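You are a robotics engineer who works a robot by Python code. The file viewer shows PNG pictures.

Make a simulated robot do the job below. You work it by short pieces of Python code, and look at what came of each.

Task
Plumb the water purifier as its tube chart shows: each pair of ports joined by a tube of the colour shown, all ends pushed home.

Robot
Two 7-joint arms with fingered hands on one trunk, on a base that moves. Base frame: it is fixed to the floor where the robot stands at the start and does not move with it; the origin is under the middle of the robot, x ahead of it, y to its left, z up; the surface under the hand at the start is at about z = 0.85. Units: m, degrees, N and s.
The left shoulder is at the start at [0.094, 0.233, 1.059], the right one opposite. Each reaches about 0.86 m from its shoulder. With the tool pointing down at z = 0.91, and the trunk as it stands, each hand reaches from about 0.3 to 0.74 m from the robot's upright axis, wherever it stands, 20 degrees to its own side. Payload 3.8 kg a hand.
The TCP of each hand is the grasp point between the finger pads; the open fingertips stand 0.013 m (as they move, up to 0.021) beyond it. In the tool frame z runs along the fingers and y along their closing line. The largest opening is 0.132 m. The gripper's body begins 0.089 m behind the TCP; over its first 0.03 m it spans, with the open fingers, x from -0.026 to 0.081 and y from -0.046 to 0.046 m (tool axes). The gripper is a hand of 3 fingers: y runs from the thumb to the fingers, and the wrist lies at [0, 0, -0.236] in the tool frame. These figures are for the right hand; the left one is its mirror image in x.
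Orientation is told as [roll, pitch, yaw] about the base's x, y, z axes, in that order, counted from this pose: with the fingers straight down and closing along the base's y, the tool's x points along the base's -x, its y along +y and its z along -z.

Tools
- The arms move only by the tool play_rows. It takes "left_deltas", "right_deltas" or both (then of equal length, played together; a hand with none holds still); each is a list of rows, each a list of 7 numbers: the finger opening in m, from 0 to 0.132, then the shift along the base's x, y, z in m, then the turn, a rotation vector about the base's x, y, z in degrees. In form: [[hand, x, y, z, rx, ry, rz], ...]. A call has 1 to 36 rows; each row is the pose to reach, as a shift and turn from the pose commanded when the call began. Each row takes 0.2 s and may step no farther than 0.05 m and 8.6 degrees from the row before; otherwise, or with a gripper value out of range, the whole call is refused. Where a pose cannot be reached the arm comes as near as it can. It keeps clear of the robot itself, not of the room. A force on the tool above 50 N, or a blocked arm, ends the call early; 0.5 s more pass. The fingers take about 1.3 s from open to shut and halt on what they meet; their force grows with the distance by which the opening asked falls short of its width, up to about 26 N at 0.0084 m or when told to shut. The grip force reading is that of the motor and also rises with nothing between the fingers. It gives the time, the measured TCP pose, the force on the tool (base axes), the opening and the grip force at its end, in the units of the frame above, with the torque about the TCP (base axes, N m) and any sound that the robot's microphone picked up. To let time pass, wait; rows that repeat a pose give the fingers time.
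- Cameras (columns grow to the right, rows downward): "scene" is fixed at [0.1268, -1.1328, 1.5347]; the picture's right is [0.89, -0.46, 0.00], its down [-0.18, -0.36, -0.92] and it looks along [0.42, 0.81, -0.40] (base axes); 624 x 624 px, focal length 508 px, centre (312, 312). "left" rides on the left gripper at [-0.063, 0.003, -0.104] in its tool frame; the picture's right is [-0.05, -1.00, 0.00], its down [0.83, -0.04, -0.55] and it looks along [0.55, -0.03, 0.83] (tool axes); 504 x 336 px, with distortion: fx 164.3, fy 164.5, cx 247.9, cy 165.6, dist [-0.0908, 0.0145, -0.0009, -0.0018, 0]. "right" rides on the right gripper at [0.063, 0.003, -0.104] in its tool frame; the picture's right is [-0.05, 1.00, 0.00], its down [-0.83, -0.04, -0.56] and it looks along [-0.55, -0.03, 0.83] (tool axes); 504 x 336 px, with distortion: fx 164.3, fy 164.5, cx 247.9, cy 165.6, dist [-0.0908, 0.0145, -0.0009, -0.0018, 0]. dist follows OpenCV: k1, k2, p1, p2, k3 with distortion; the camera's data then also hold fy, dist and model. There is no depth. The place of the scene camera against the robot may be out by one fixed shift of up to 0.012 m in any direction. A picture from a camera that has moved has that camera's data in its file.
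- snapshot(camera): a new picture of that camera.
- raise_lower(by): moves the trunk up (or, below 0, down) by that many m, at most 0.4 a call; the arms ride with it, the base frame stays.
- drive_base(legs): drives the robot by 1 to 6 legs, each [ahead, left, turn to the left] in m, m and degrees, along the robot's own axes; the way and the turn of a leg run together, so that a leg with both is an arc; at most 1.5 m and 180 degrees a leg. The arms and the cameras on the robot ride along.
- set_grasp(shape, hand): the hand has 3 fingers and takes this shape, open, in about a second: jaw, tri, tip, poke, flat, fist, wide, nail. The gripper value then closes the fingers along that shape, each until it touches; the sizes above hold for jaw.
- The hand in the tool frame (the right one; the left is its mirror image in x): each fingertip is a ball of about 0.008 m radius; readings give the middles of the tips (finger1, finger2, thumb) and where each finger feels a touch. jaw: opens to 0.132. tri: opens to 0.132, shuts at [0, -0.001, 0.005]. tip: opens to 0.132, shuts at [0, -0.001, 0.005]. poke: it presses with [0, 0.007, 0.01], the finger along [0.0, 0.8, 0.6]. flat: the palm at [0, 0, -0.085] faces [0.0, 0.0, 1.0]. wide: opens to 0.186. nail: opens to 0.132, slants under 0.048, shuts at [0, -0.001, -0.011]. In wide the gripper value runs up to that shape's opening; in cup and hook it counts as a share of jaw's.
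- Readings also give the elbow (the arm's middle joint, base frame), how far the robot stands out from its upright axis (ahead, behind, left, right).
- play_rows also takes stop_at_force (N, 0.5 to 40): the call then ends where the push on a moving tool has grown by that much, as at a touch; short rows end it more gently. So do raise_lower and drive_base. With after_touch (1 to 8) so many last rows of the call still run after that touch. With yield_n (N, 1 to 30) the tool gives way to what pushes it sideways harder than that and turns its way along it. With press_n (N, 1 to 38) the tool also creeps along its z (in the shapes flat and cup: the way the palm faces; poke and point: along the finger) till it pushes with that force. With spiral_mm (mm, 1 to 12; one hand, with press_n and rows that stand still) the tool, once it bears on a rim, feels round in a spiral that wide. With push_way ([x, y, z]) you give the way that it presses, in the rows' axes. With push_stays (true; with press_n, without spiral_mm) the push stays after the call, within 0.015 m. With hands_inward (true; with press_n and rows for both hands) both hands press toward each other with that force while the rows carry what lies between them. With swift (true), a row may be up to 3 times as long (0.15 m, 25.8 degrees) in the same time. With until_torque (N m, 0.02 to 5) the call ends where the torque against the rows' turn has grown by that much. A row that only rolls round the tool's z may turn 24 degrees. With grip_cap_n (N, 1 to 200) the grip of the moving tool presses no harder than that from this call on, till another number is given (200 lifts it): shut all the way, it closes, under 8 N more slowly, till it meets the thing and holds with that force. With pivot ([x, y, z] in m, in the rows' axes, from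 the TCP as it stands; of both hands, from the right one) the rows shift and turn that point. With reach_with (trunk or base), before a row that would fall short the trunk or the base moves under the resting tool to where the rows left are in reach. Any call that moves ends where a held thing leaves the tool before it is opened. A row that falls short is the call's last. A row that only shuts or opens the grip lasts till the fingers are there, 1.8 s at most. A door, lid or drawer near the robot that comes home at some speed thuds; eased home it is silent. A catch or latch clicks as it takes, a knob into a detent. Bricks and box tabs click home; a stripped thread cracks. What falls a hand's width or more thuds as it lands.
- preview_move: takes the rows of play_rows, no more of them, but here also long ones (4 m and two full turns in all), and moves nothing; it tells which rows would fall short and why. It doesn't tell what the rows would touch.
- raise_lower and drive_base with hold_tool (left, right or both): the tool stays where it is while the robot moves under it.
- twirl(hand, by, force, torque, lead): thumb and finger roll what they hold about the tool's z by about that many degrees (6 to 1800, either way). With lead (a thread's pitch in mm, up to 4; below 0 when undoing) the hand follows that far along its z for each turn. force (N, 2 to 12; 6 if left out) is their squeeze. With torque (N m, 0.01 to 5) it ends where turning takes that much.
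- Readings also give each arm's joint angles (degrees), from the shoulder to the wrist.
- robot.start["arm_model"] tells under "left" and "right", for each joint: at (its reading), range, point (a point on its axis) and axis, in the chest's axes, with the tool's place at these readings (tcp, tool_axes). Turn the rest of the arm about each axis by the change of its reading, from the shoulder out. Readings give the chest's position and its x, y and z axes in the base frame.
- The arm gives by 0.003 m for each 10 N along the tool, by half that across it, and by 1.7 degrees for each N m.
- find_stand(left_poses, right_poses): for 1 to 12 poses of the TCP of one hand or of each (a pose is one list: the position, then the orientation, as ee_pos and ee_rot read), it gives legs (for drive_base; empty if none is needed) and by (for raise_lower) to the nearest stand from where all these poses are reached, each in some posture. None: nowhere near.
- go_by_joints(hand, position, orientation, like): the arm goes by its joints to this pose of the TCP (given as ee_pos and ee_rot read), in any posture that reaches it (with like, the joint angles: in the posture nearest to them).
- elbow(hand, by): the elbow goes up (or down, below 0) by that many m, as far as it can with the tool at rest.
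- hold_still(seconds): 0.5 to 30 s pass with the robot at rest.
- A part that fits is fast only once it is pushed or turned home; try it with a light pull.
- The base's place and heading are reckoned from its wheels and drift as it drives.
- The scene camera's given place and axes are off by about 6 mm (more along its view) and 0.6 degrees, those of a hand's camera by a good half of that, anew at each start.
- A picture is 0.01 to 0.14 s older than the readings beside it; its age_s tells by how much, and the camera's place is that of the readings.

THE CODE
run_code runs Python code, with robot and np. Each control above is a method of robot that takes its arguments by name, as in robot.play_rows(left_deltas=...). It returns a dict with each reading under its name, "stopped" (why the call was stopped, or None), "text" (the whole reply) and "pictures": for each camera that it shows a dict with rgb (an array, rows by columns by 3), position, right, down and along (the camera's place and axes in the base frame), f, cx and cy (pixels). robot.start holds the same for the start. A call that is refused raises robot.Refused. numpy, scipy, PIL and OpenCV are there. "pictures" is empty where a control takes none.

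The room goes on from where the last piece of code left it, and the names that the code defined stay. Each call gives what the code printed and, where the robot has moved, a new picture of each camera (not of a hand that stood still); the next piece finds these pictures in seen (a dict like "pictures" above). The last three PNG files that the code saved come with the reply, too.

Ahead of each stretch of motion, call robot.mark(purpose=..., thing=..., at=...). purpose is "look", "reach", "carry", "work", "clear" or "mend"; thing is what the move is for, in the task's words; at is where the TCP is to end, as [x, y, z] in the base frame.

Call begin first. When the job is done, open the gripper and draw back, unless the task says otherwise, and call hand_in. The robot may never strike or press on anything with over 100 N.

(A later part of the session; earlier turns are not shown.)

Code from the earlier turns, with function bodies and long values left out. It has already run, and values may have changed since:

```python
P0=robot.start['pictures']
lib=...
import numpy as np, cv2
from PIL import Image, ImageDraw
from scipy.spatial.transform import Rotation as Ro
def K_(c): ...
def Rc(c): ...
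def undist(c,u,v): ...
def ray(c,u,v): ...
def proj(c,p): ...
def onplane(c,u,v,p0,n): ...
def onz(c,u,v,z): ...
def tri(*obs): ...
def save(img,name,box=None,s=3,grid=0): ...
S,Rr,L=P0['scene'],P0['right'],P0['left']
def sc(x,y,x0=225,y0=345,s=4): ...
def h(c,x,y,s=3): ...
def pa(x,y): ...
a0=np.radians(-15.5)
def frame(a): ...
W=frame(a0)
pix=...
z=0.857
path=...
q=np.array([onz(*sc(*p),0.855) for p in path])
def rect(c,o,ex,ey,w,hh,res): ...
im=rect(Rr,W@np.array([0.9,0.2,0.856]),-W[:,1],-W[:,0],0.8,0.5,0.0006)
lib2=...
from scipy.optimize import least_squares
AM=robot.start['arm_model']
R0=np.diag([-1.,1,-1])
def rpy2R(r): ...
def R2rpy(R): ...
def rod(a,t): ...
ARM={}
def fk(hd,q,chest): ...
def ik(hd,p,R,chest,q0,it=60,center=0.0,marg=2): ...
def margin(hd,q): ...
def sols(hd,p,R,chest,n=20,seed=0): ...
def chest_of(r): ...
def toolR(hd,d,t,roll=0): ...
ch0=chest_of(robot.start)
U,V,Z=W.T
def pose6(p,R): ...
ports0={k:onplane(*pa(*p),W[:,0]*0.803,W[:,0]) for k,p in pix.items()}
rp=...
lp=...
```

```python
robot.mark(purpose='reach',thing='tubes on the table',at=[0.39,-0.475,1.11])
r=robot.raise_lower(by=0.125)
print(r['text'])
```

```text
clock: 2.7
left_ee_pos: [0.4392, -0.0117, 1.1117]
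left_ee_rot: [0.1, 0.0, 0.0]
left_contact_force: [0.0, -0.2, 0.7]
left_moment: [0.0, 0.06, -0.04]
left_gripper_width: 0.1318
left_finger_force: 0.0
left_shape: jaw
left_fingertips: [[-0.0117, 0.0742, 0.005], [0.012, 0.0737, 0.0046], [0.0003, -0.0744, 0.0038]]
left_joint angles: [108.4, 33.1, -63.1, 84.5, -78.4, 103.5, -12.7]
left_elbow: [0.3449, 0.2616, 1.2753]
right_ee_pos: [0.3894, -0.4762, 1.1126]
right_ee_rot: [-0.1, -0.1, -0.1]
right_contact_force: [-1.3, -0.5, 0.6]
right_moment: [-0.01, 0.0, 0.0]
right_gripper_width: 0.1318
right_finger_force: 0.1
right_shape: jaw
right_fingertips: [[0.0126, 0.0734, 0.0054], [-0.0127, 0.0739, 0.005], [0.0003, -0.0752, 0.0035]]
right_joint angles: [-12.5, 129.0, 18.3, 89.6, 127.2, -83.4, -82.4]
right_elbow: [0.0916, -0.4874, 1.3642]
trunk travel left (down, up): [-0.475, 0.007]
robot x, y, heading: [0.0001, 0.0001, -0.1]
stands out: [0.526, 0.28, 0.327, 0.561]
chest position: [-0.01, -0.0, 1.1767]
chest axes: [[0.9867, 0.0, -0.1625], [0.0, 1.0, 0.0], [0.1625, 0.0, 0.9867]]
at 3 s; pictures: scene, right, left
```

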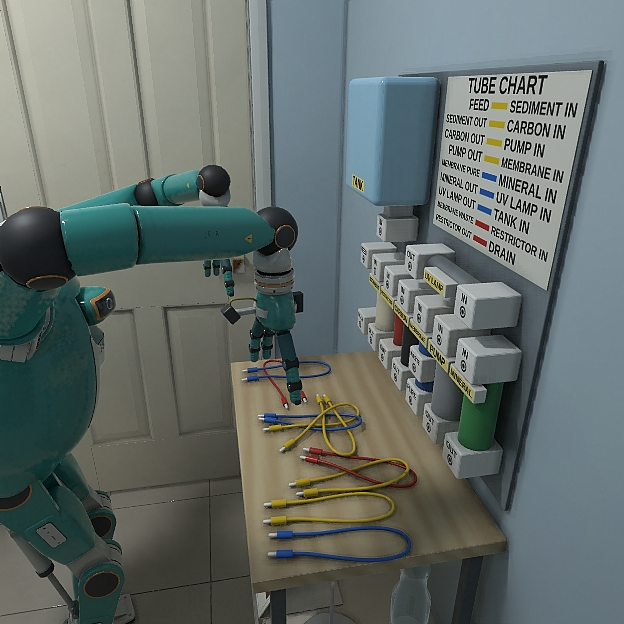

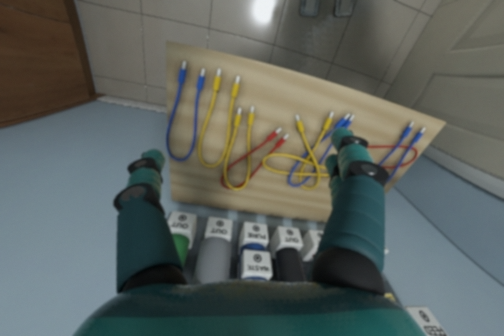

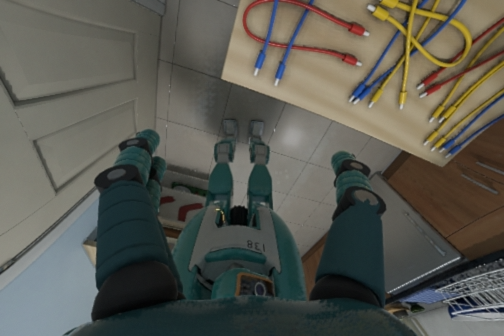

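```python
P1=dict(seen); r1=r
ch1=chest_of(r1)
def chest_at(u,v,hd_deg,ch=ch1):
    F=frame(np.radians(hd_deg)); o=W@np.array([u,v,0]); return o+F@ch[0], F@ch[1]
import time
t0=time.time()
def best(hd,p,R,ch,n=8):
    s=sols(hd,p,R,ch,n=n); 
    return (round(margin(hd,s[0])) if s else None)
for (bu,bv) in [(0.18,-0.15),(0.24,-0.15)]:
    ch=chest_at(bu,bv,-15.5)
    print('base',bu,bv)
    for hd in ('right','left'):
        print(hd,{k:best(hd,ports0[k]-0.013*U,toolR(hd,U,28),ch,5) for k in ['min_out','min_in','uv_in','car_in','car_out','uv_out','drain','feed','tank_in']})
        print(hd,{v:best(hd,W@np.array([0.5,v,0.86]),toolR(hd,-U,28),ch,5) for v in (-0.47,-0.3,-0.15,0,0.1)})
print(time.time()-t0)
im=rect(P1['left'],W@np.array([0.9,0.2,0.856]),-W[:,1],-W[:,0],0.8,0.5,0.0006); Image.fromarray(im).save('a.png')
im=rect(P1['right'],W@np.array([0.9,0.2,0.856]),-W[:,1],-W[:,0],0.8,0.5,0.0006); Image.fromarray(im).save('b.png')
save(P1['scene']['rgb'],'c.png',(225,345,445,585),5,20)
```

```text
base 0.18 -0.15
right {'min_out': 35, 'min_in': 26, 'uv_in': 23, 'car_in': 20, 'car_out': 14, 'uv_out': 23, 'drain': None, 'feed': None, 'tank_in': None}
right {-0.47: 31, -0.3: 39, -0.15: 35, 0: 12, 0.1: None}
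left {'min_out': None, 'min_in': None, 'uv_in': None, 'car_in': 20, 'car_out': 14, 'uv_out': 23, 'drain': 36, 'feed': 26, 'tank_in': 22}
left {-0.47: None, -0.3: 12, -0.15: 35, 0: 39, 0.1: 35}
base 0.24 -0.15
right {'min_out': 28, 'min_in': 27, 'uv_in': 23, 'car_in': 8, 'car_out': 24, 'uv_out': 18, 'drain': None, 'feed': None, 'tank_in': 27}
right {-0.47: 25, -0.3: 26, -0.15: 34, 0: 26, 0.1: None}
left {'min_out': None, 'min_in': None, 'uv_in': None, 'car_in': 8, 'car_out': 23, 'uv_out': 17, 'drain': 28, 'feed': 26, 'tank_in': 24}
left {-0.47: None, -0.3: 26, -0.15: 34, 0: 26, 0.1: 23}
10.593268632888794
at 3 s; pictures: a.png, b.png, c.png
```

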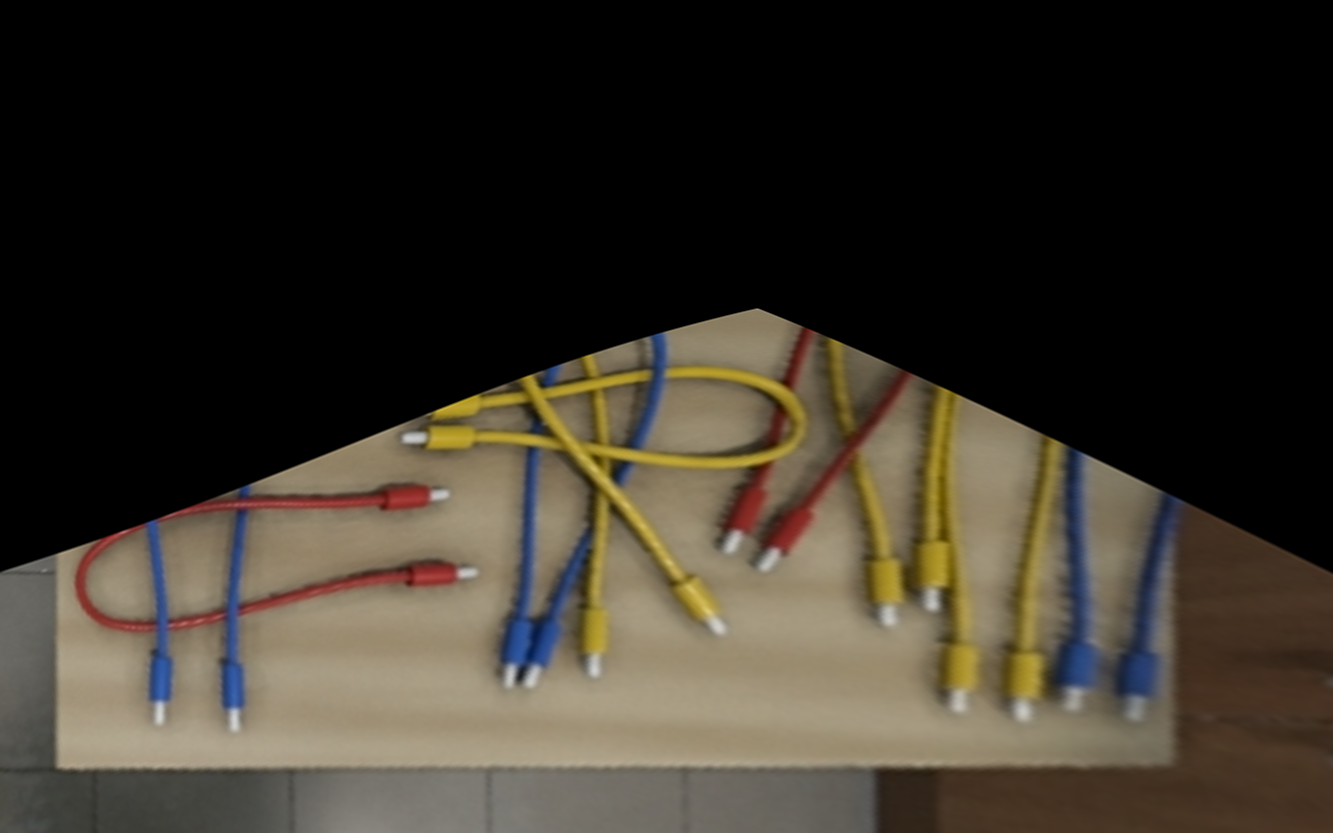

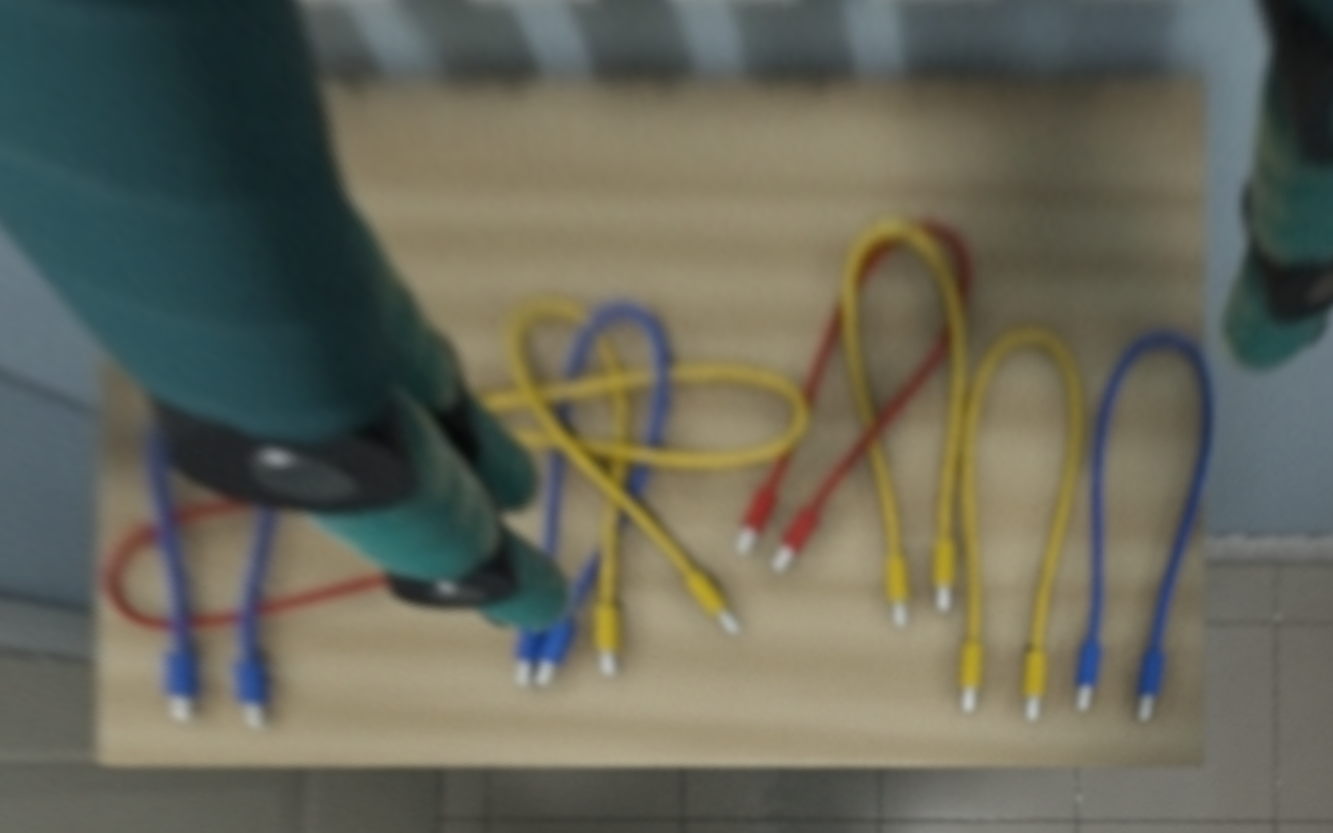

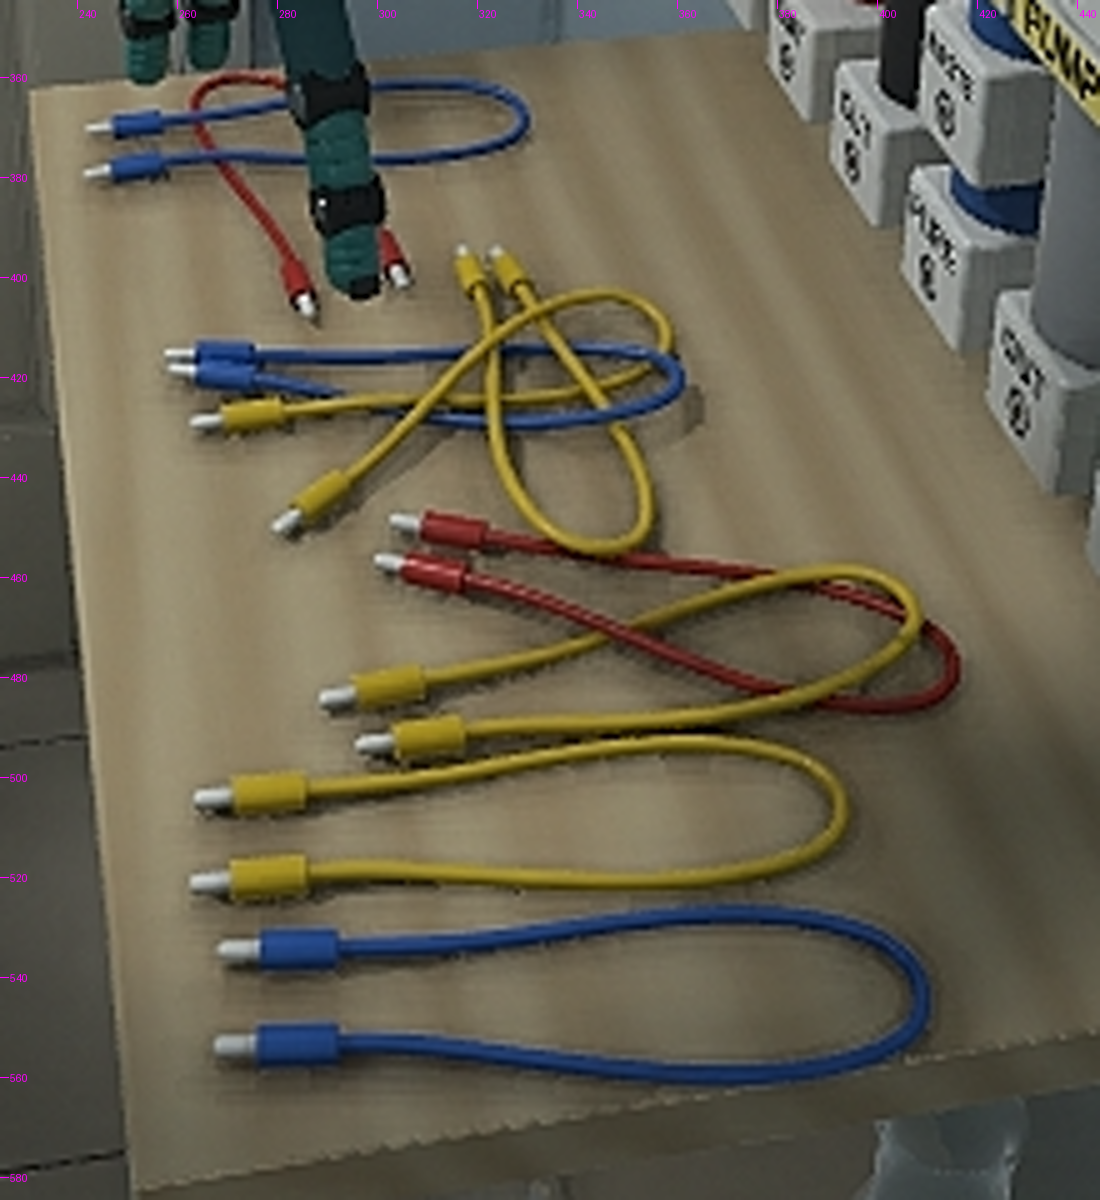

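```python
D=W@np.array([0.19,-0.15,0]); th=np.radians(-15.4)
al=frame(-th/2)@D/np.sinc(th/2/np.pi)
robot.mark(purpose='reach',thing='tubes and water purifier',at=list(map(float,D+frame(th)@np.array([0.389,-0.476,1.11]))))
r=robot.drive_base(legs=[[float(al[0]),float(al[1]),-15.4]])
print(r['text'])
```

```text
clock: 5.3
left_ee_pos: [0.5588, -0.3244, 1.1123]
left_ee_rot: [0.0, 0.0, -15.5]
left_contact_force: [-0.6, 0.0, -0.9]
left_moment: [0.0, -0.03, 0.01]
left_gripper_width: 0.1318
left_finger_force: 0.0
left_shape: jaw
left_fingertips: [[-0.0117, 0.0742, 0.005], [0.012, 0.0737, 0.0046], [0.0003, -0.0744, 0.0038]]
left_joint angles: [108.5, 33.1, -63.1, 84.5, -78.4, 103.6, -12.8]
left_elbow: [0.5416, -0.0341, 1.2717]
right_ee_pos: [0.3875, -0.7567, 1.1121]
right_ee_rot: [0.0, 0.1, -15.7]
right_contact_force: [-0.1, -0.7, -0.8]
right_moment: [0.0, 0.02, 0.03]
right_gripper_width: 0.1318
right_finger_force: 0.1
right_shape: jaw
right_fingertips: [[0.0126, 0.0734, 0.0054], [-0.0127, 0.0739, 0.005], [0.0003, -0.0752, 0.0035]]
right_joint angles: [-12.3, 128.9, 18.3, 89.6, 127.1, -83.4, -82.4]
right_elbow: [0.0942, -0.6894, 1.3656]
trunk travel left (down, up): [-0.473, 0.008]
robot x, y, heading: [0.1403, -0.1954, -15.8]
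stands out: [0.526, 0.28, 0.326, 0.562]
chest position: [0.1301, -0.1915, 1.1767]
chest axes: [[0.9501, -0.266, -0.1628], [0.2697, 0.963, 0.0004], [0.1566, -0.0443, 0.9867]]
at 5 s; pictures: scene, right, left
```

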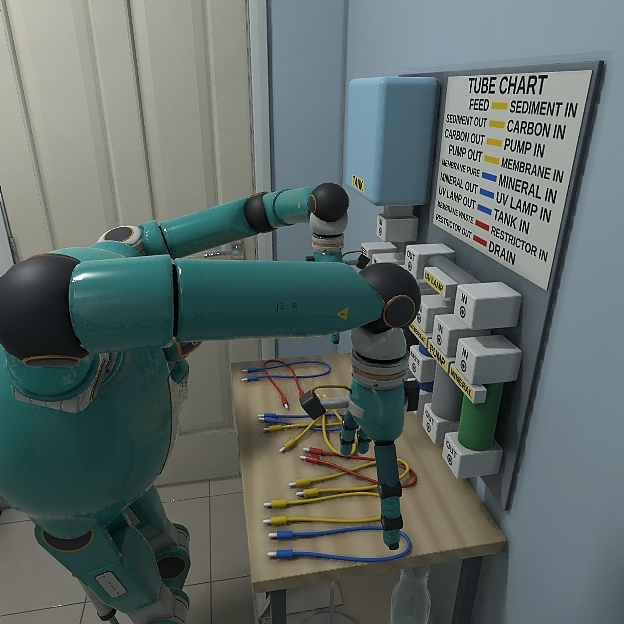

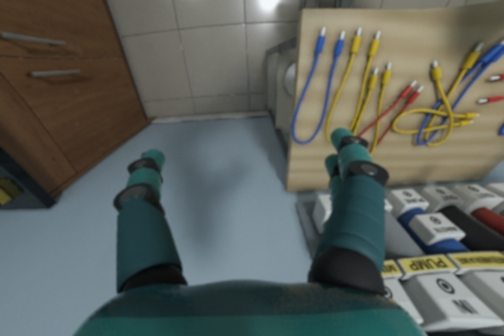

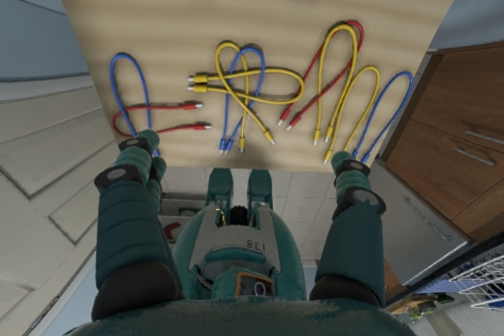

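```python
P2=dict(seen); r2=r; ch=chest_of(r)
save(P2['left']['rgb'],'a.png',(60,0,440,190),4,20)
save(P2['right']['rgb'],'b.png',(270,0,504,336),4,20)
save(P1['right']['rgb'],'c.png',(150,30,460,336),4,20)
```

```text
at 5 s; pictures: a.png, b.png, c.png
```

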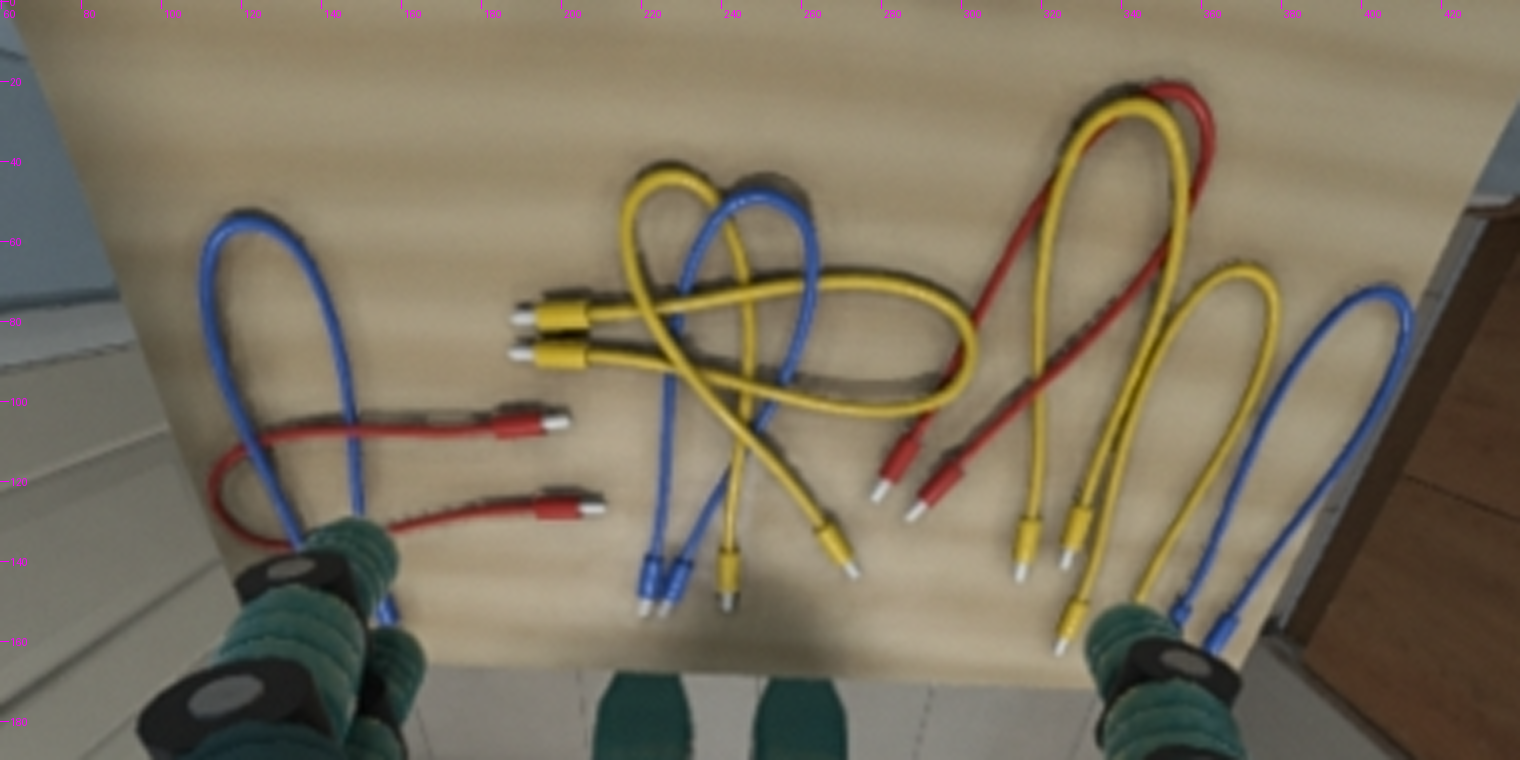

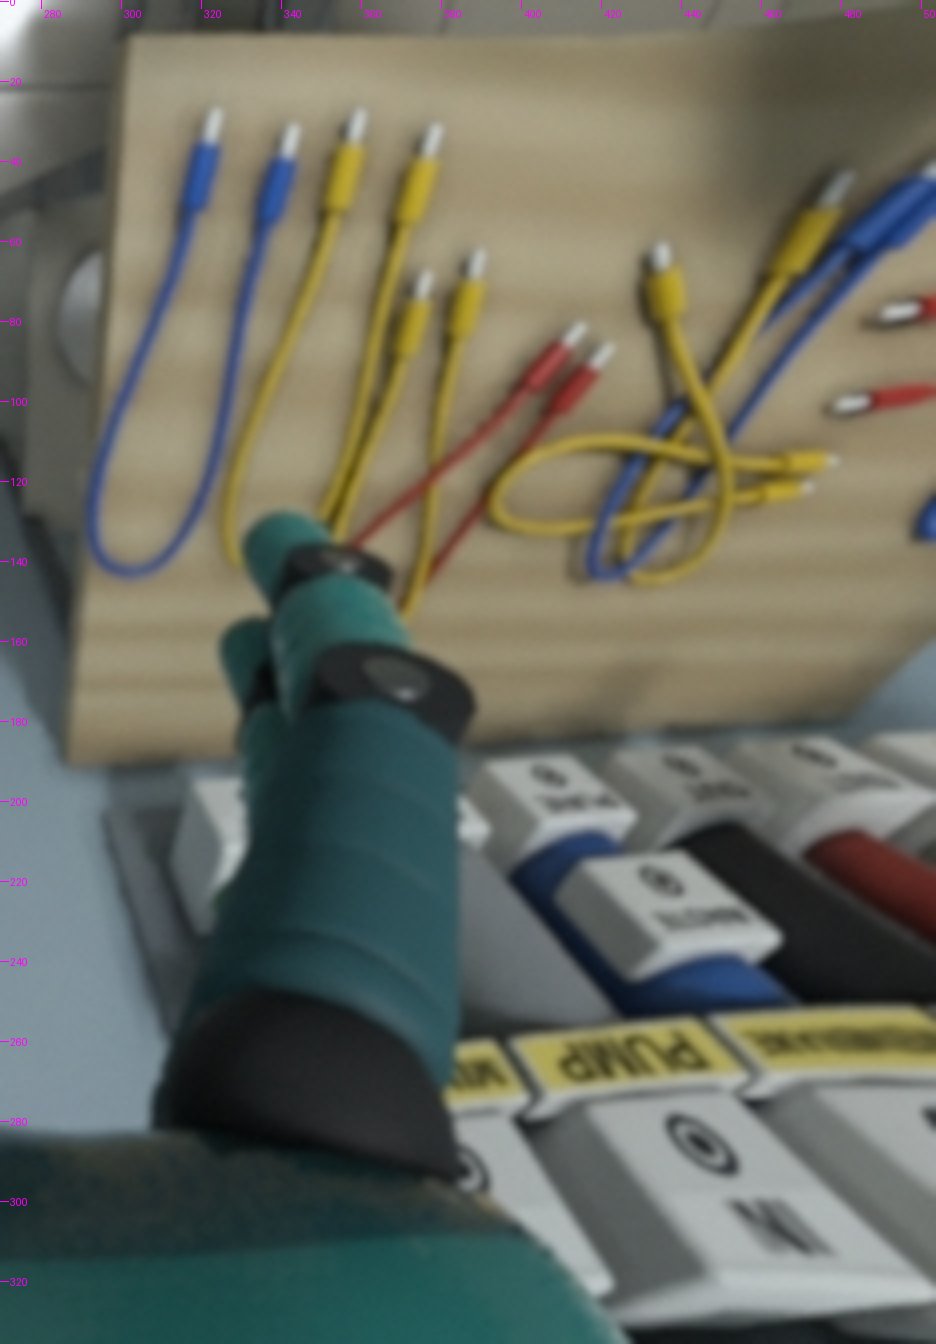

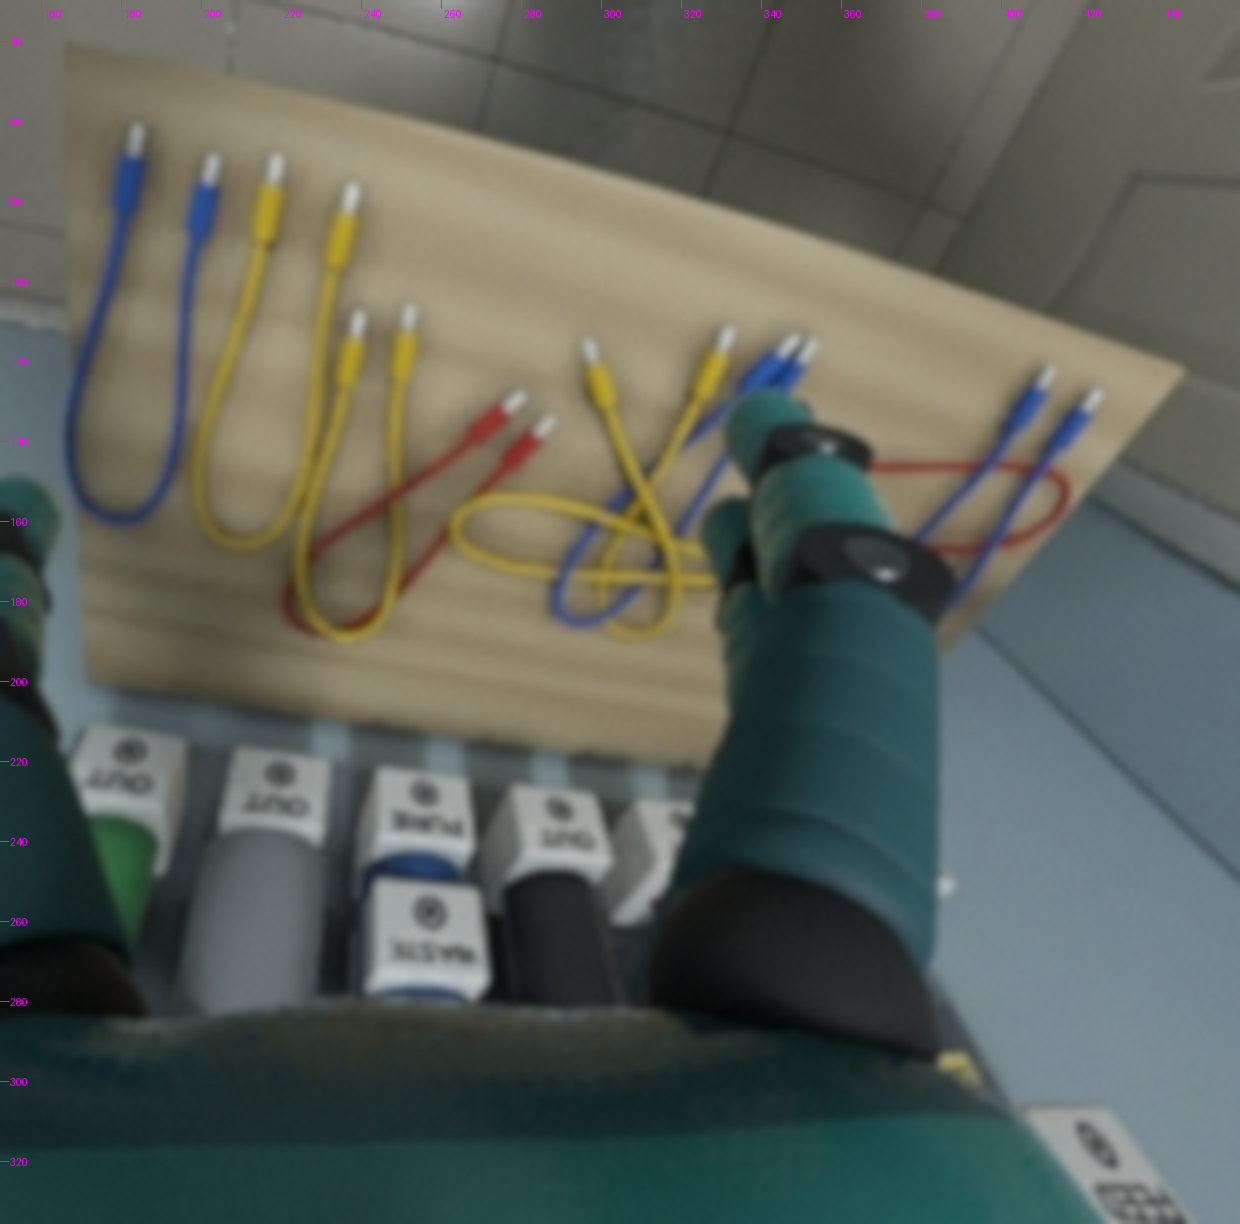

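```python
def px(x,y,x0,y0,s): return (x0+(x+.5)/s-.5,y0+(y+.5)/s-.5)
def refine_white(img,u,v,rad=3.5):
    im=img.astype(float); m=im.min(2)
    for it in range(4):
        x0,y0=int(round(u)),int(round(v)); R=int(rad+3)
        ys,xs=np.mgrid[max(y0-R,0):min(y0+R+1,img.shape[0]),max(x0-R,0):min(x0+R+1,img.shape[1])]
        mm=m[ys,xs]; bg=np.percentile(mm,65); w=np.clip(mm-bg-5,0,None)*((xs-u)**2+(ys-v)**2<=(rad+1.5)**2)
        if w.sum()<=0: break
        u,v=(w*xs).sum()/w.sum(),(w*ys).sum()/w.sum()
    return u,v
OBS=[] # (camtype, stand, cam, name, u, v, sigma)
def add(ct,st,c,d,x0,y0,s,sig=0.6):
    for k,p in d.items():
        u,v=px(*p,x0,y0,s); OBS.append((ct,st,c,k,u,v,sig))
add('scene',2,S,dict(B1a=(236,1046),B1b=(238,950),Y1a=(211,882),Y1b=(213,798),Y2a=(375,743),Y2b=(337,696),R1a=(389,564),R1b=(405,523),Y3a=(288,520),Y3b=(205,422),B2a=(182,369),B2b=(179,355),R2a=(305,306),R2b=(398,275),B3a=(97,173),B3b=(99,127),cFR=(133,1187),cFL=(30,89)),225,345,5)
add('scene',2,S,pix,340,190,4,0.5)
add('left',2,P2['left'],dict(Y1b=(1063,641),Y2a=(1068,557),Y2b=(1021,570),R1a=(917,510),R1b=(880,490),Y3a=(850,568),Y3b=(727,600),B2a=(666,604),B2b=(646,605),R2a=(592,508),R2b=(556,422)),60,0,4)
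add('right',2,P2['right'],dict(B1a=(213,124),B1b=(290,140),Y1a=(356,126),Y1b=(432,140),Y2a=(423,285),Y2b=(476,265),R1a=(573,333),R1b=(601,353),Y3a=(660,257),Y3b=(836,190),R2a=(897,313),R2b=(851,403),cFR=(128,36),cBR=(66,765)),270,0,4)
add('right',2,P2['right'],dict(pure=(547,773),car_out=(682,765),res_out=(814,754),waste=(661,880),pump_in=(702,1144)),270,0,4,0.4)
add('right',1,P1['right'],dict(B1a=(136,140),B1b=(211,169),Y1a=(275,168),Y1b=(350,197),Y2a=(358,324),Y2b=(408,317),R1a=(514,402),R1b=(543,426),Y3a=(591,351),Y3b=(724,339),B2a=(788,347),B2b=(806,351),B3a=(1045,377),B3b=(1091,401),cFR=(64,42),cFL=(1187,371),cBR=(88,682)),150,30,4)
add('right',1,P1['right'],dict(min_out=(130,750),pump_out=(280,774),pure=(425,793),car_out=(559,808),waste=(430,912),feed=(1098,1144)),150,30,4,0.4)
add('right',1,P0['right'],dict(B1a=(457,206),B1b=(543,237),Y1a=(615,238),Y1b=(699,268),Y2a=(707,401),Y2b=(763,394),R1a=(869,476),R1b=(899,498),Y3a=(951,428),B2a=(1151,421),B2b=(1169,425),B3a=(1392,446),B3b=(1434,466),pump_out=(634,836),drain=(1211,859)),0,0,3)
add('left',1,P0['left'],dict(B3b=(783,232),B3a=(874,277),B2b=(1180,348),B2a=(1200,355),Y3b=(1254,368),Y3a=(1372,376),R2a=(1231,202),R2b=(1291,57),cFL=(626,262)),0,0,3)
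lib3=r'''
CAL=dict(scene=np.zeros(6),left=np.zeros(6),right=np.zeros(6))
def fix(c,ct,e=None,odo=None):
    e=CAL[ct] if e is None else e
    R=Rc(c); p=np.array(c['position'])+R@e[:3]; R=R@Ro.from_rotvec(e[3:]).as_matrix()
    if odo is not None:
        F=frame(odo[2]); p=F@p+np.array([odo[0],odo[1],0]); R=F@R
    o=dict(c); o['position']=p; o['right'],o['down'],o['along']=R.T; return o
COL=dict(feed=(0,1),sed_in=(1,1),res_in=(2,1),car_in=(3,1),mem_in=(4,1),pump_in=(5,1),min_in=(6,1),drain=(0,0),sed_out=(1,0),res_out=(2,0),car_out=(3,0),pure=(4,0),pump_out=(5,0),min_out=(6,0),waste=(4,2))
def portpos(g):
    a,u0,v0,s,zl,zu,zw,vt,zt,vo,vi,zuv=g; F=frame(a); o={}
    for k,(i,j) in COL.items(): o[k]=F@np.array([u0,v0-s*i,(zl,zu,zw)[j]])
    o['tank_in']=F@np.array([u0,vt,zt]); o['uv_out']=F@np.array([u0,vo,zuv]); o['uv_in']=F@np.array([u0,vi,zuv])
    return o
def bundle(extra=None,verbose=True):
    names=sorted({o[3] for o in OBS if o[3] not in pix and not isinstance(o[3],tuple)})
    x0=[np.zeros(18),np.zeros(3),[np.radians(-15.5),0.803,0.12,0.089,0.955,1.14,1.03,0,1.24,-0.18,-0.395,1.22],[0.85]]
    for n in names:
        ob=[(o[2],o[4],o[5]) for o in OBS if o[3]==n]; x0.append(onz(*ob[0],0.856))
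    x0=np.concatenate(x0)
    def unpack(x):
        cal=dict(scene=x[0:6],left=x[6:12],right=x[12:18]); pts=portpos(x[21:33])
        for i,n in enumerate(names): pts[n]=x[34+3*i:37+3*i]
        return cal,x[18:21],pts
    def res(x):
        cal,odo,pts=unpack(x); out=[]; cache={}
        for ct,st,c,k,u,v,sg in OBS:
            if id(c) not in cache: cache[id(c)]=fix(c,ct,cal[ct],odo if st==1 else None)
            p=np.array(k) if isinstance(k,tuple) else pts[k]
            out+=list((proj(cache[id(c)],p)-[u,v])/sg)
        out+=list(x[0:3]/0.012)+list(x[3:6]/0.012)
        for j in (6,12): out+=list(x[j:j+3]/0.003)+list(x[j+3:j+6]/0.006)
        out+=list(odo/[0.006,0.006,0.01])
        for n in names:
            if n[0]=='c': out.append((pts[n][2]-x[33])/0.0005)
            elif n[0] in 'BYR': out.append((pts[n][2]-x[33]-0.007)/0.0015)
        out.append((x[33]-ZT[0])/ZT[1])
        if extra: out+=list(extra(x,cal,pts))
        return np.array(out)
    s=least_squares(res,x0,loss='soft_l1',x_scale=0.001)
    cal,odo,pts=unpack(s.x); rr=res(s.x)
    if verbose:
        for k in cal: print(k,cal[k][:3]*1000,np.degrees(cal[k][3:]))
        print('odo',odo[:2]*1000,np.degrees(odo[2]),'table',s.x[33]); print('grid',np.degrees(s.x[21]),s.x[22:33])
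        e=rr[:2*len(OBS)].reshape(-1,2); print('rms',np.sqrt((e**2).mean()))
        for o,t in zip(OBS,e):
            if np.abs(t).max()>2: print('  ',o[0],o[1],o[3],t*o[6])
    return s.x,cal,pts
ZT=[0.85,0.005]
'''
open('lib3.py','w').write(lib3); exec(lib3)
x,cal,pts=bundle()
for k in pts: print(k,W.T@pts[k])
```

```text
scene [-8.9609  4.0267 -2.7654] [-0.1897 -0.411  -0.7429]
left [ 2.427  -1.1976  2.693 ] [-0.0808  0.2874  0.3387]
right [ 3.6663  1.4239 -1.295 ] [-0.066   0.3894  0.1625]
odo [-2.5116  0.903 ] -0.18924992486026157 table 0.8525630477533584
grid -15.64845203059461 [ 0.775   0.0899  0.0893  0.9708  1.1492  1.0452 -0.019   1.2464 -0.2029 -0.42    1.2276]
rms 0.581922000527135
   scene 2 drain [0.3218 1.2625]
   right 1 feed [-0.9733 -0.1019]
feed [0.7752 0.0879 1.1492]
sed_in [ 0.775  -0.0014  1.1492]
res_in [ 0.7748 -0.0907  1.1492]
car_in [ 0.7745 -0.18    1.1492]
mem_in [ 0.7743 -0.2693  1.1492]
pump_in [ 0.7741 -0.3586  1.1492]
min_in [ 0.7738 -0.448   1.1492]
drain [0.7752 0.0879 0.9708]
sed_out [ 0.775  -0.0014  0.9708]
res_out [ 0.7748 -0.0907  0.9708]
car_out [ 0.7745 -0.18    0.9708]
pure [ 0.7743 -0.2693  0.9708]
pump_out [ 0.7741 -0.3586  0.9708]
min_out [ 0.7738 -0.448   0.9708]
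waste [ 0.7743 -0.2693  1.0452]
tank_in [ 0.7749 -0.021   1.2464]
uv_out [ 0.7745 -0.2049  1.2276]
uv_in [ 0.7739 -0.4221  1.2276]
B1a [ 0.4712 -0.4806  0.8592]
B1b [ 0.4769 -0.4436  0.8593]
B2a [ 0.4935 -0.1213  0.8602]
B2b [ 0.4927 -0.1086  0.8596]
B3a [0.468  0.0541 0.8597]
B3b [0.4722 0.0982 0.8599]
R1a [ 0.5603 -0.2646  0.8598]
R1b [ 0.5707 -0.2422  0.8599]
R2a [ 0.5534 -0.0821  0.86  ]
R2b [ 0.5996 -0.066   0.8598]
Y1a [ 0.4713 -0.413   0.8591]
Y1b [ 0.4762 -0.3754  0.8595]
Y2a [ 0.5371 -0.3605  0.8598]
Y2b [ 0.5275 -0.3342  0.8597]
Y3a [ 0.5232 -0.2316  0.8595]
Y3b [ 0.4987 -0.1592  0.8595]
cBR [ 0.8551 -0.5199  0.8525]
cFL [0.4386 0.1595 0.8526]
cFR [ 0.4363 -0.5194  0.8524]
at 5 s; pictures: none, as the robot has not moved
```

```python
CAL.update(cal); G=x[21:33].copy(); W=frame(G[0]); U,V,Z=W.T; PORT=portpos(G); ZTAB=x[33]
lib4=r'''
from scipy.interpolate import CubicSpline, PchipInterpolator
def w2b(p): return W@np.array(p,float)
def b2w(p): return W.T@np.array(p,float)
def dirw(psi,el=0):
    psi,el=np.radians([psi,el]); return W@np.array([np.cos(psi)*np.cos(el),np.sin(psi)*np.cos(el),np.sin(el)])
# state vector: u,v,z,psi,el,tilt,roll,grip
def s2pose(hd,s):
    z=w2b(s[:3]); psi,el,t,ro=s[3:7]
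    F=W@Ro.from_euler('ZYX',[psi,-el,ro],degrees=True).as_matrix()
    return z,F@toolR(hd,[1,0,0],t)
def meas(hd,r=None):
    r=LAST if r is None else r
    return np.array(r[hd+'_ee_pos'],float),rpy2R(r[hd+'_ee_rot'])
ST={}; CMD={}
def path(hd,wps,vmax=0.035,wmax=8.0,s0=None,nmin=2,ease=0.25):
    s0=ST[hd] if s0 is None else s0
    S_=np.array([s0]+[list(w) for w in wps],float)
    d=np.diff(S_,axis=0)
    L=np.maximum(np.linalg.norm(d[:,:3],axis=1)/vmax,np.linalg.norm(d[:,3:7],axis=1)/wmax)+1e-3
    L=np.maximum(L,np.abs(d[:,7])/0.03)
    k=np.r_[0,np.cumsum(L)]; f=PchipInterpolator(k,S_,axis=0)
    tt=np.linspace(0,k[-1],400); X=f(tt); Ps=[s2pose(hd,x) for x in X]
    dl=[max(np.linalg.norm(b[0]-a[0])/vmax,np.degrees(Ro.from_matrix(b[1]@a[1].T).magnitude())/wmax,abs(xb[7]-xa[7])/0.03)+1e-6 for a,b,xa,xb in zip(Ps[:-1],Ps[1:],X[:-1],X[1:])]
    c=np.r_[0,np.cumsum(dl)]; T=c[-1]
    n=max(nmin,int(np.ceil(T+2.0)))
    while True:
        w=np.ones(n); 
        for i,a in enumerate((0.4,0.75)):
            if n>2*i+2: w[i]=min(w[i],a); w[-1-i]=min(w[-1-i],a if i else 0.3)
        if T/w.sum()<=1.0: break
        n+=1
    q=np.cumsum(w)/w.sum()*T
    return f(np.interp(q,c,tt))
def rows_of(hd,X,cmd=None):
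    p0,Ra=CMD[hd] if cmd is None else cmd; out=[]; prev=np.zeros(3)
    for x in X:
        p,R=s2pose(hd,x); rv=Ro.from_matrix(R@Ra.T).as_rotvec(); n=np.linalg.norm(rv)
        if n>1e-6:
            alt=rv/n*(n-2*np.pi)
            if np.linalg.norm(alt-prev)<np.linalg.norm(rv-prev): rv=alt
        prev=rv; out.append([float(np.clip(x[7],0,0.132))]+[float(t) for t in p-p0]+[float(t) for t in np.degrees(rv)])
    return out
def simq(hd,X,q0=None,chest=None,show=4):
    q=np.array(LAST[hd+'_joint angles'] if q0 is None else q0,float); chest=chest_of(LAST) if chest is None else chest
    for i,x in enumerate(X):
        p,R=s2pose(hd,x); q,e=ik(hd,p,R,chest,q,it=20,center=0.05)
        if show and (i%show==0 or i==len(X)-1 or e>0.002): print(i,np.round(q),round(e,4),'elb',b2w(fk(hd,q,chest)[2][3]).round(2))
    return q
def prev(hd,X):
    X=np.array(X)
    if len(X)>36: X=X[np.round(np.linspace(0,len(X)-1,36)).astype(int)]
    print(robot.preview_move(**{hd+'_deltas':rows_of(hd,X)})['text'])
def brief(r,hds):
    for hd in hds:
        p,R=meas(hd,r); pc,Rcm=CMD[hd]
        print(hd,'t',r['clock'],'uvz',b2w(p),'err mm',(b2w(p-pc)*1000).round(1),'deg',np.degrees(W.T@Ro.from_matrix(R@Rcm.T).as_rotvec()).round(1),'F',b2w(r[hd+'_contact_force']).round(1),'M',b2w(r[hd+'_moment']).round(2),'w',r[hd+'_gripper_width'],'gf',r[hd+'_finger_force'],'q',r[hd+'_joint angles'])
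    ex=[l for l in r['text'].split('\n') if not l.startswith(('left_','right_','clock','trunk travel','robot x','stands out','chest '))]
    if ex or r['stopped']: print('  >>',r['stopped'],'|',' / '.join(ex))
def resync(hd):
    p,R=meas(hd); s=ST[hd].copy(); s[:3]=b2w(p)
    def f(a):
        t=s.copy(); t[3],t[4],t[6]=a; return Ro.from_matrix(s2pose(hd,t)[1]@R.T).as_rotvec()
    s[3],s[4],s[6]=least_squares(f,[s[3],s[4],s[6]]).x; ST[hd]=s; CMD[hd]=(p,R)
def play(Xs,quiet=False,**kw):
    global LAST
    n=max(len(X) for X in Xs.values())
    Xs={hd:np.vstack([np.array(X,float)]+[np.array(X,float)[-1:]]*(n-len(X))) for hd,X in Xs.items()}
    nc=-(-n//36); cuts=np.round(np.linspace(0,n,nc+1)).astype(int)
    for a,b in zip(cuts[:-1],cuts[1:]):
        r=robot.play_rows(**{hd+'_deltas':rows_of(hd,X[a:b]) for hd,X in Xs.items()},**kw); LAST=r
        for hd,X in Xs.items(): ST[hd]=X[b-1].copy(); CMD[hd]=s2pose(hd,X[b-1])
        if not quiet or r['stopped']: brief(r,Xs)
        if r['stopped'] or 'press_n' in kw or 'yield_n' in kw:
            for hd in Xs: resync(hd)
            if r['stopped']: break
    return r
def mark(purpose,thing,s): robot.mark(purpose=purpose,thing=thing,at=[round(float(t),4) for t in w2b(s[:3])])
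def snap(ct):
    return robot.snapshot(camera=ct)['pictures'][ct]
'''
open('lib4.py','w').write(lib4); exec(lib4)
LAST=r2
ST['right']=np.array([0,0,0,0,0,0,0,0.132]); ST['left']=np.array([0,0,0,-180,0,0,0,0.132])
for hd in ST: resync(hd); print(hd,ST[hd])
cs=fix(S,'scene'); cr=fix(P2['right'],'right')
zc=ZTAB+0.0065
for c,ps in [(cs,[px(*p,225,345,5) for p in [(215,1046),(257,1045),(340,1043)]]),(cr,[px(*p,270,0,4) for p in [(217,107),(209,142),(193,212)]])]:
    q=np.array([b2w(onz(c,*p,zc)) for p in ps]); print(q, np.degrees(np.arctan2(*(q[0]-q[2])[[1,0]])))
X=path('right',[[0.50,-0.484,0.915,-187,0,25,0,0.034]])
print(len(X)); q=simq('right',X); prev('right',X)
```

```text
right [ 0.5772 -0.6241  1.1121 -0.0515 -0.1     0.      0.      0.132 ]
left [   0.6256   -0.1616    1.1123 -179.8515    0.        0.        0.        0.132 ]
[[ 0.4663 -0.4781  0.8591]
 [ 0.4794 -0.4802  0.8591]
 [ 0.5053 -0.4843  0.8591]] 171.02235085331174
[[ 0.4657 -0.4785  0.8591]
 [ 0.479  -0.4803  0.8591]
 [ 0.5069 -0.4841  0.8591]] 172.31109665447502
26
0 [-13. 127.  21.  91. 125. -84. -77.] 0.0 elb [ 0.28 -0.65  1.36]
4 [ -9. 120.  21. 103. 115. -81. -38.] 0.0 elb [ 0.26 -0.67  1.33]
8 [-11. 123.  20. 113. 110. -76.   3.] 0.0 elb [ 0.27 -0.66  1.34]
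12 [-23. 130.  27. 117. 109. -73.  42.] 0.0 elb [ 0.3  -0.64  1.36]
16 [-38. 137.  36. 114. 113. -73.  75.] 0.0 elb [ 0.34 -0.61  1.36]
20 [-49. 142.  41. 107. 121. -74. 100.] 0.0001 elb [ 0.38 -0.6   1.34]
24 [-56. 143.  41. 103. 132. -70. 120.] 0.0001 elb [ 0.39 -0.6   1.32]
25 [-57. 143.  41. 102. 133. -69. 121.] 0.0001 elb [ 0.39 -0.6   1.32]
every row is in reach
right fingertips at the last pose, as now bent (base frame): [[0.33, -0.672, 0.905], [0.31, -0.664, 0.916], [0.378, -0.531, 0.911]]
at 5 s; pictures: scene
```

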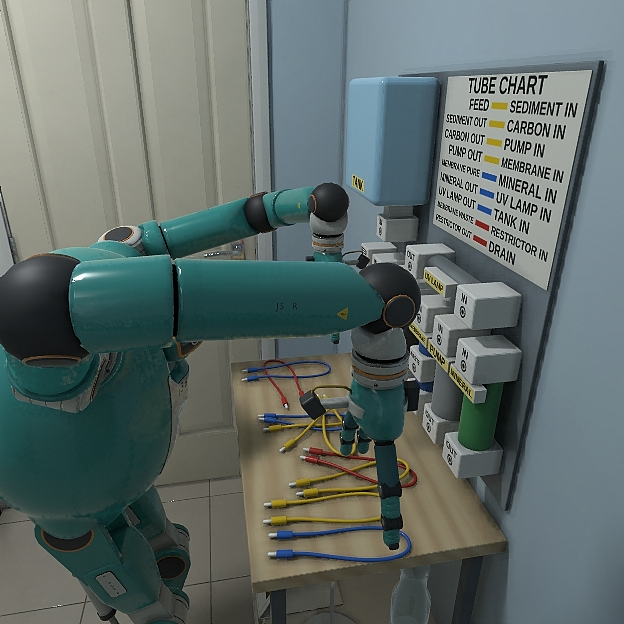

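```python
tgt=[0.505,-0.484,0.905,-188.5,0,25,0,0.034]
mark('reach','blue tube end',tgt)
r=robot.set_grasp(shape='tip',hand='right'); LAST=r
print(r['right_fingertips'])
X=path('right',[tgt])
r=play({'right':X}); print(r['right_fingertips'], r['chest position'], list(r['pictures']))
```

```text
[[0.0126, 0.0734, 0.0054], [-0.0127, 0.0739, 0.005], [0.0003, -0.0752, 0.0035]]
right t 11.8 uvz [ 0.5057 -0.4841  0.9044] err mm [ 0.7 -0.1 -0.6] deg [0.  0.1 0.1] F [0.3 0.8 0. ] M [-0.02  0.03  0.01] w 0.0319 gf 0.1 q [-58.5, 146.1, 39.0, 100.0, 135.1, -66.9, 119.4]
  >> None | right joints allow a turn about the tool's z of: [50.0, -290.0]
[[0.0123, 0.0254, 0.0069], [-0.0114, 0.0249, 0.0063], [-0.0001, -0.0261, 0.0044]] [0.1278, -0.1908, 1.1788] []
at 12 s; pictures: scene, right
```

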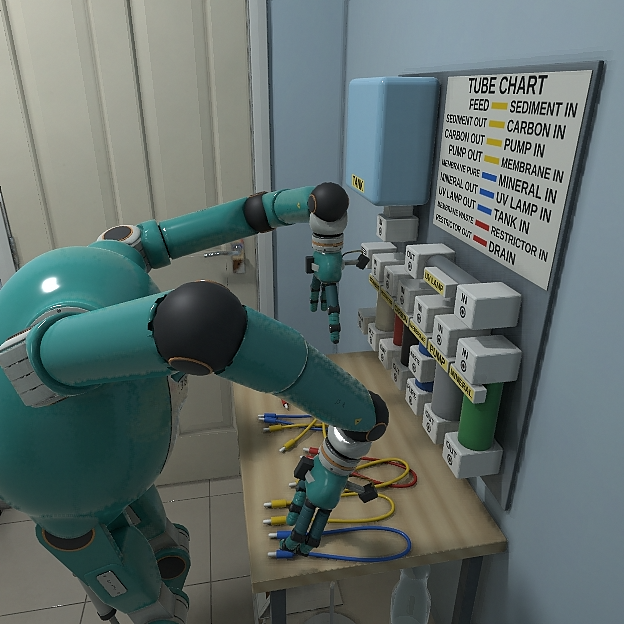

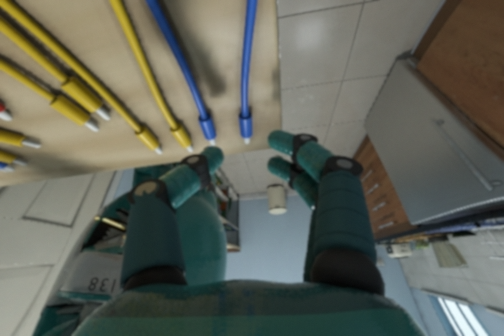

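```python
P3=dict(seen); r3=LAST
cs=fix(P2['scene'],'scene'); p,R=meas('right',r2)
im=rect(cs,p+R@np.array([0.12,0,-0.32]),-R[:,0],R[:,2],0.24,0.36,0.0003)
I=Image.fromarray(im); d=ImageDraw.Draw(I)
for xx in np.arange(-0.1,0.11,0.02): X_=(0.12-xx)/0.0003; d.line([X_,0,X_,1200],fill=(255,0,255) if abs(xx)>1e-6 else (255,255,0)); d.text((X_+2,2),'%.2f'%xx)
for zz in np.arange(-0.3,0.03,0.02): Y_=(zz+0.32)/0.0003; d.line([0,Y_,20,Y_],fill=(255,0,255)); d.text((22,Y_-5),'%.2f'%zz)
I.save('a.png')
save(P3['right']['rgb'],'b.png',(150,80,370,260),6,10)
save(P3['scene']['rgb'],'c.png',(250,400,420,580),6,10)
print(r3['text'])
```

```text
clock: 11.8
left_ee_pos: [0.5588, -0.3242, 1.1127]
left_ee_rot: [0.0, 0.0, -15.5]
left_contact_force: [0.6, -0.3, -0.4]
left_moment: [0.0, 0.02, -0.02]
left_gripper_width: 0.1318
left_finger_force: 0.0
left_shape: jaw
left_fingertips: [[-0.0117, 0.0742, 0.005], [0.012, 0.0737, 0.0046], [0.0003, -0.0744, 0.0038]]
left_joint angles: [107.8, 32.8, -63.1, 84.1, -78.7, 103.5, -13.1]
left_elbow: [0.5423, -0.0393, 1.275]
right_ee_pos: [0.3564, -0.6026, 0.9044]
right_ee_rot: [0.0, -25.1, 156.0]
right_contact_force: [0.5, 0.7, 0.0]
right_moment: [-0.01, 0.03, 0.01]
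right_gripper_width: 0.0319
right_finger_force: 0.1
right_shape: tip
right_fingertips: [[0.0123, 0.0254, 0.0069], [-0.0114, 0.0249, 0.0063], [-0.0001, -0.0261, 0.0044]]
right_joint angles: [-58.5, 146.1, 39.0, 100.0, 135.1, -66.9, 119.4]
right_elbow: [0.2244, -0.677, 1.3173]
right joints allow a turn about the tool's z of: [50.0, -290.0]
trunk travel left (down, up): [-0.473, 0.008]
robot x, y, heading: [0.1404, -0.1955, -15.8]
stands out: [0.526, 0.28, 0.326, 0.518]
chest position: [0.1278, -0.1908, 1.1788]
chest axes: [[0.9516, -0.2666, -0.153], [0.2697, 0.9629, 0.0], [0.1473, -0.0413, 0.9882]]
at 12 s; pictures: a.png, b.png, c.png
```

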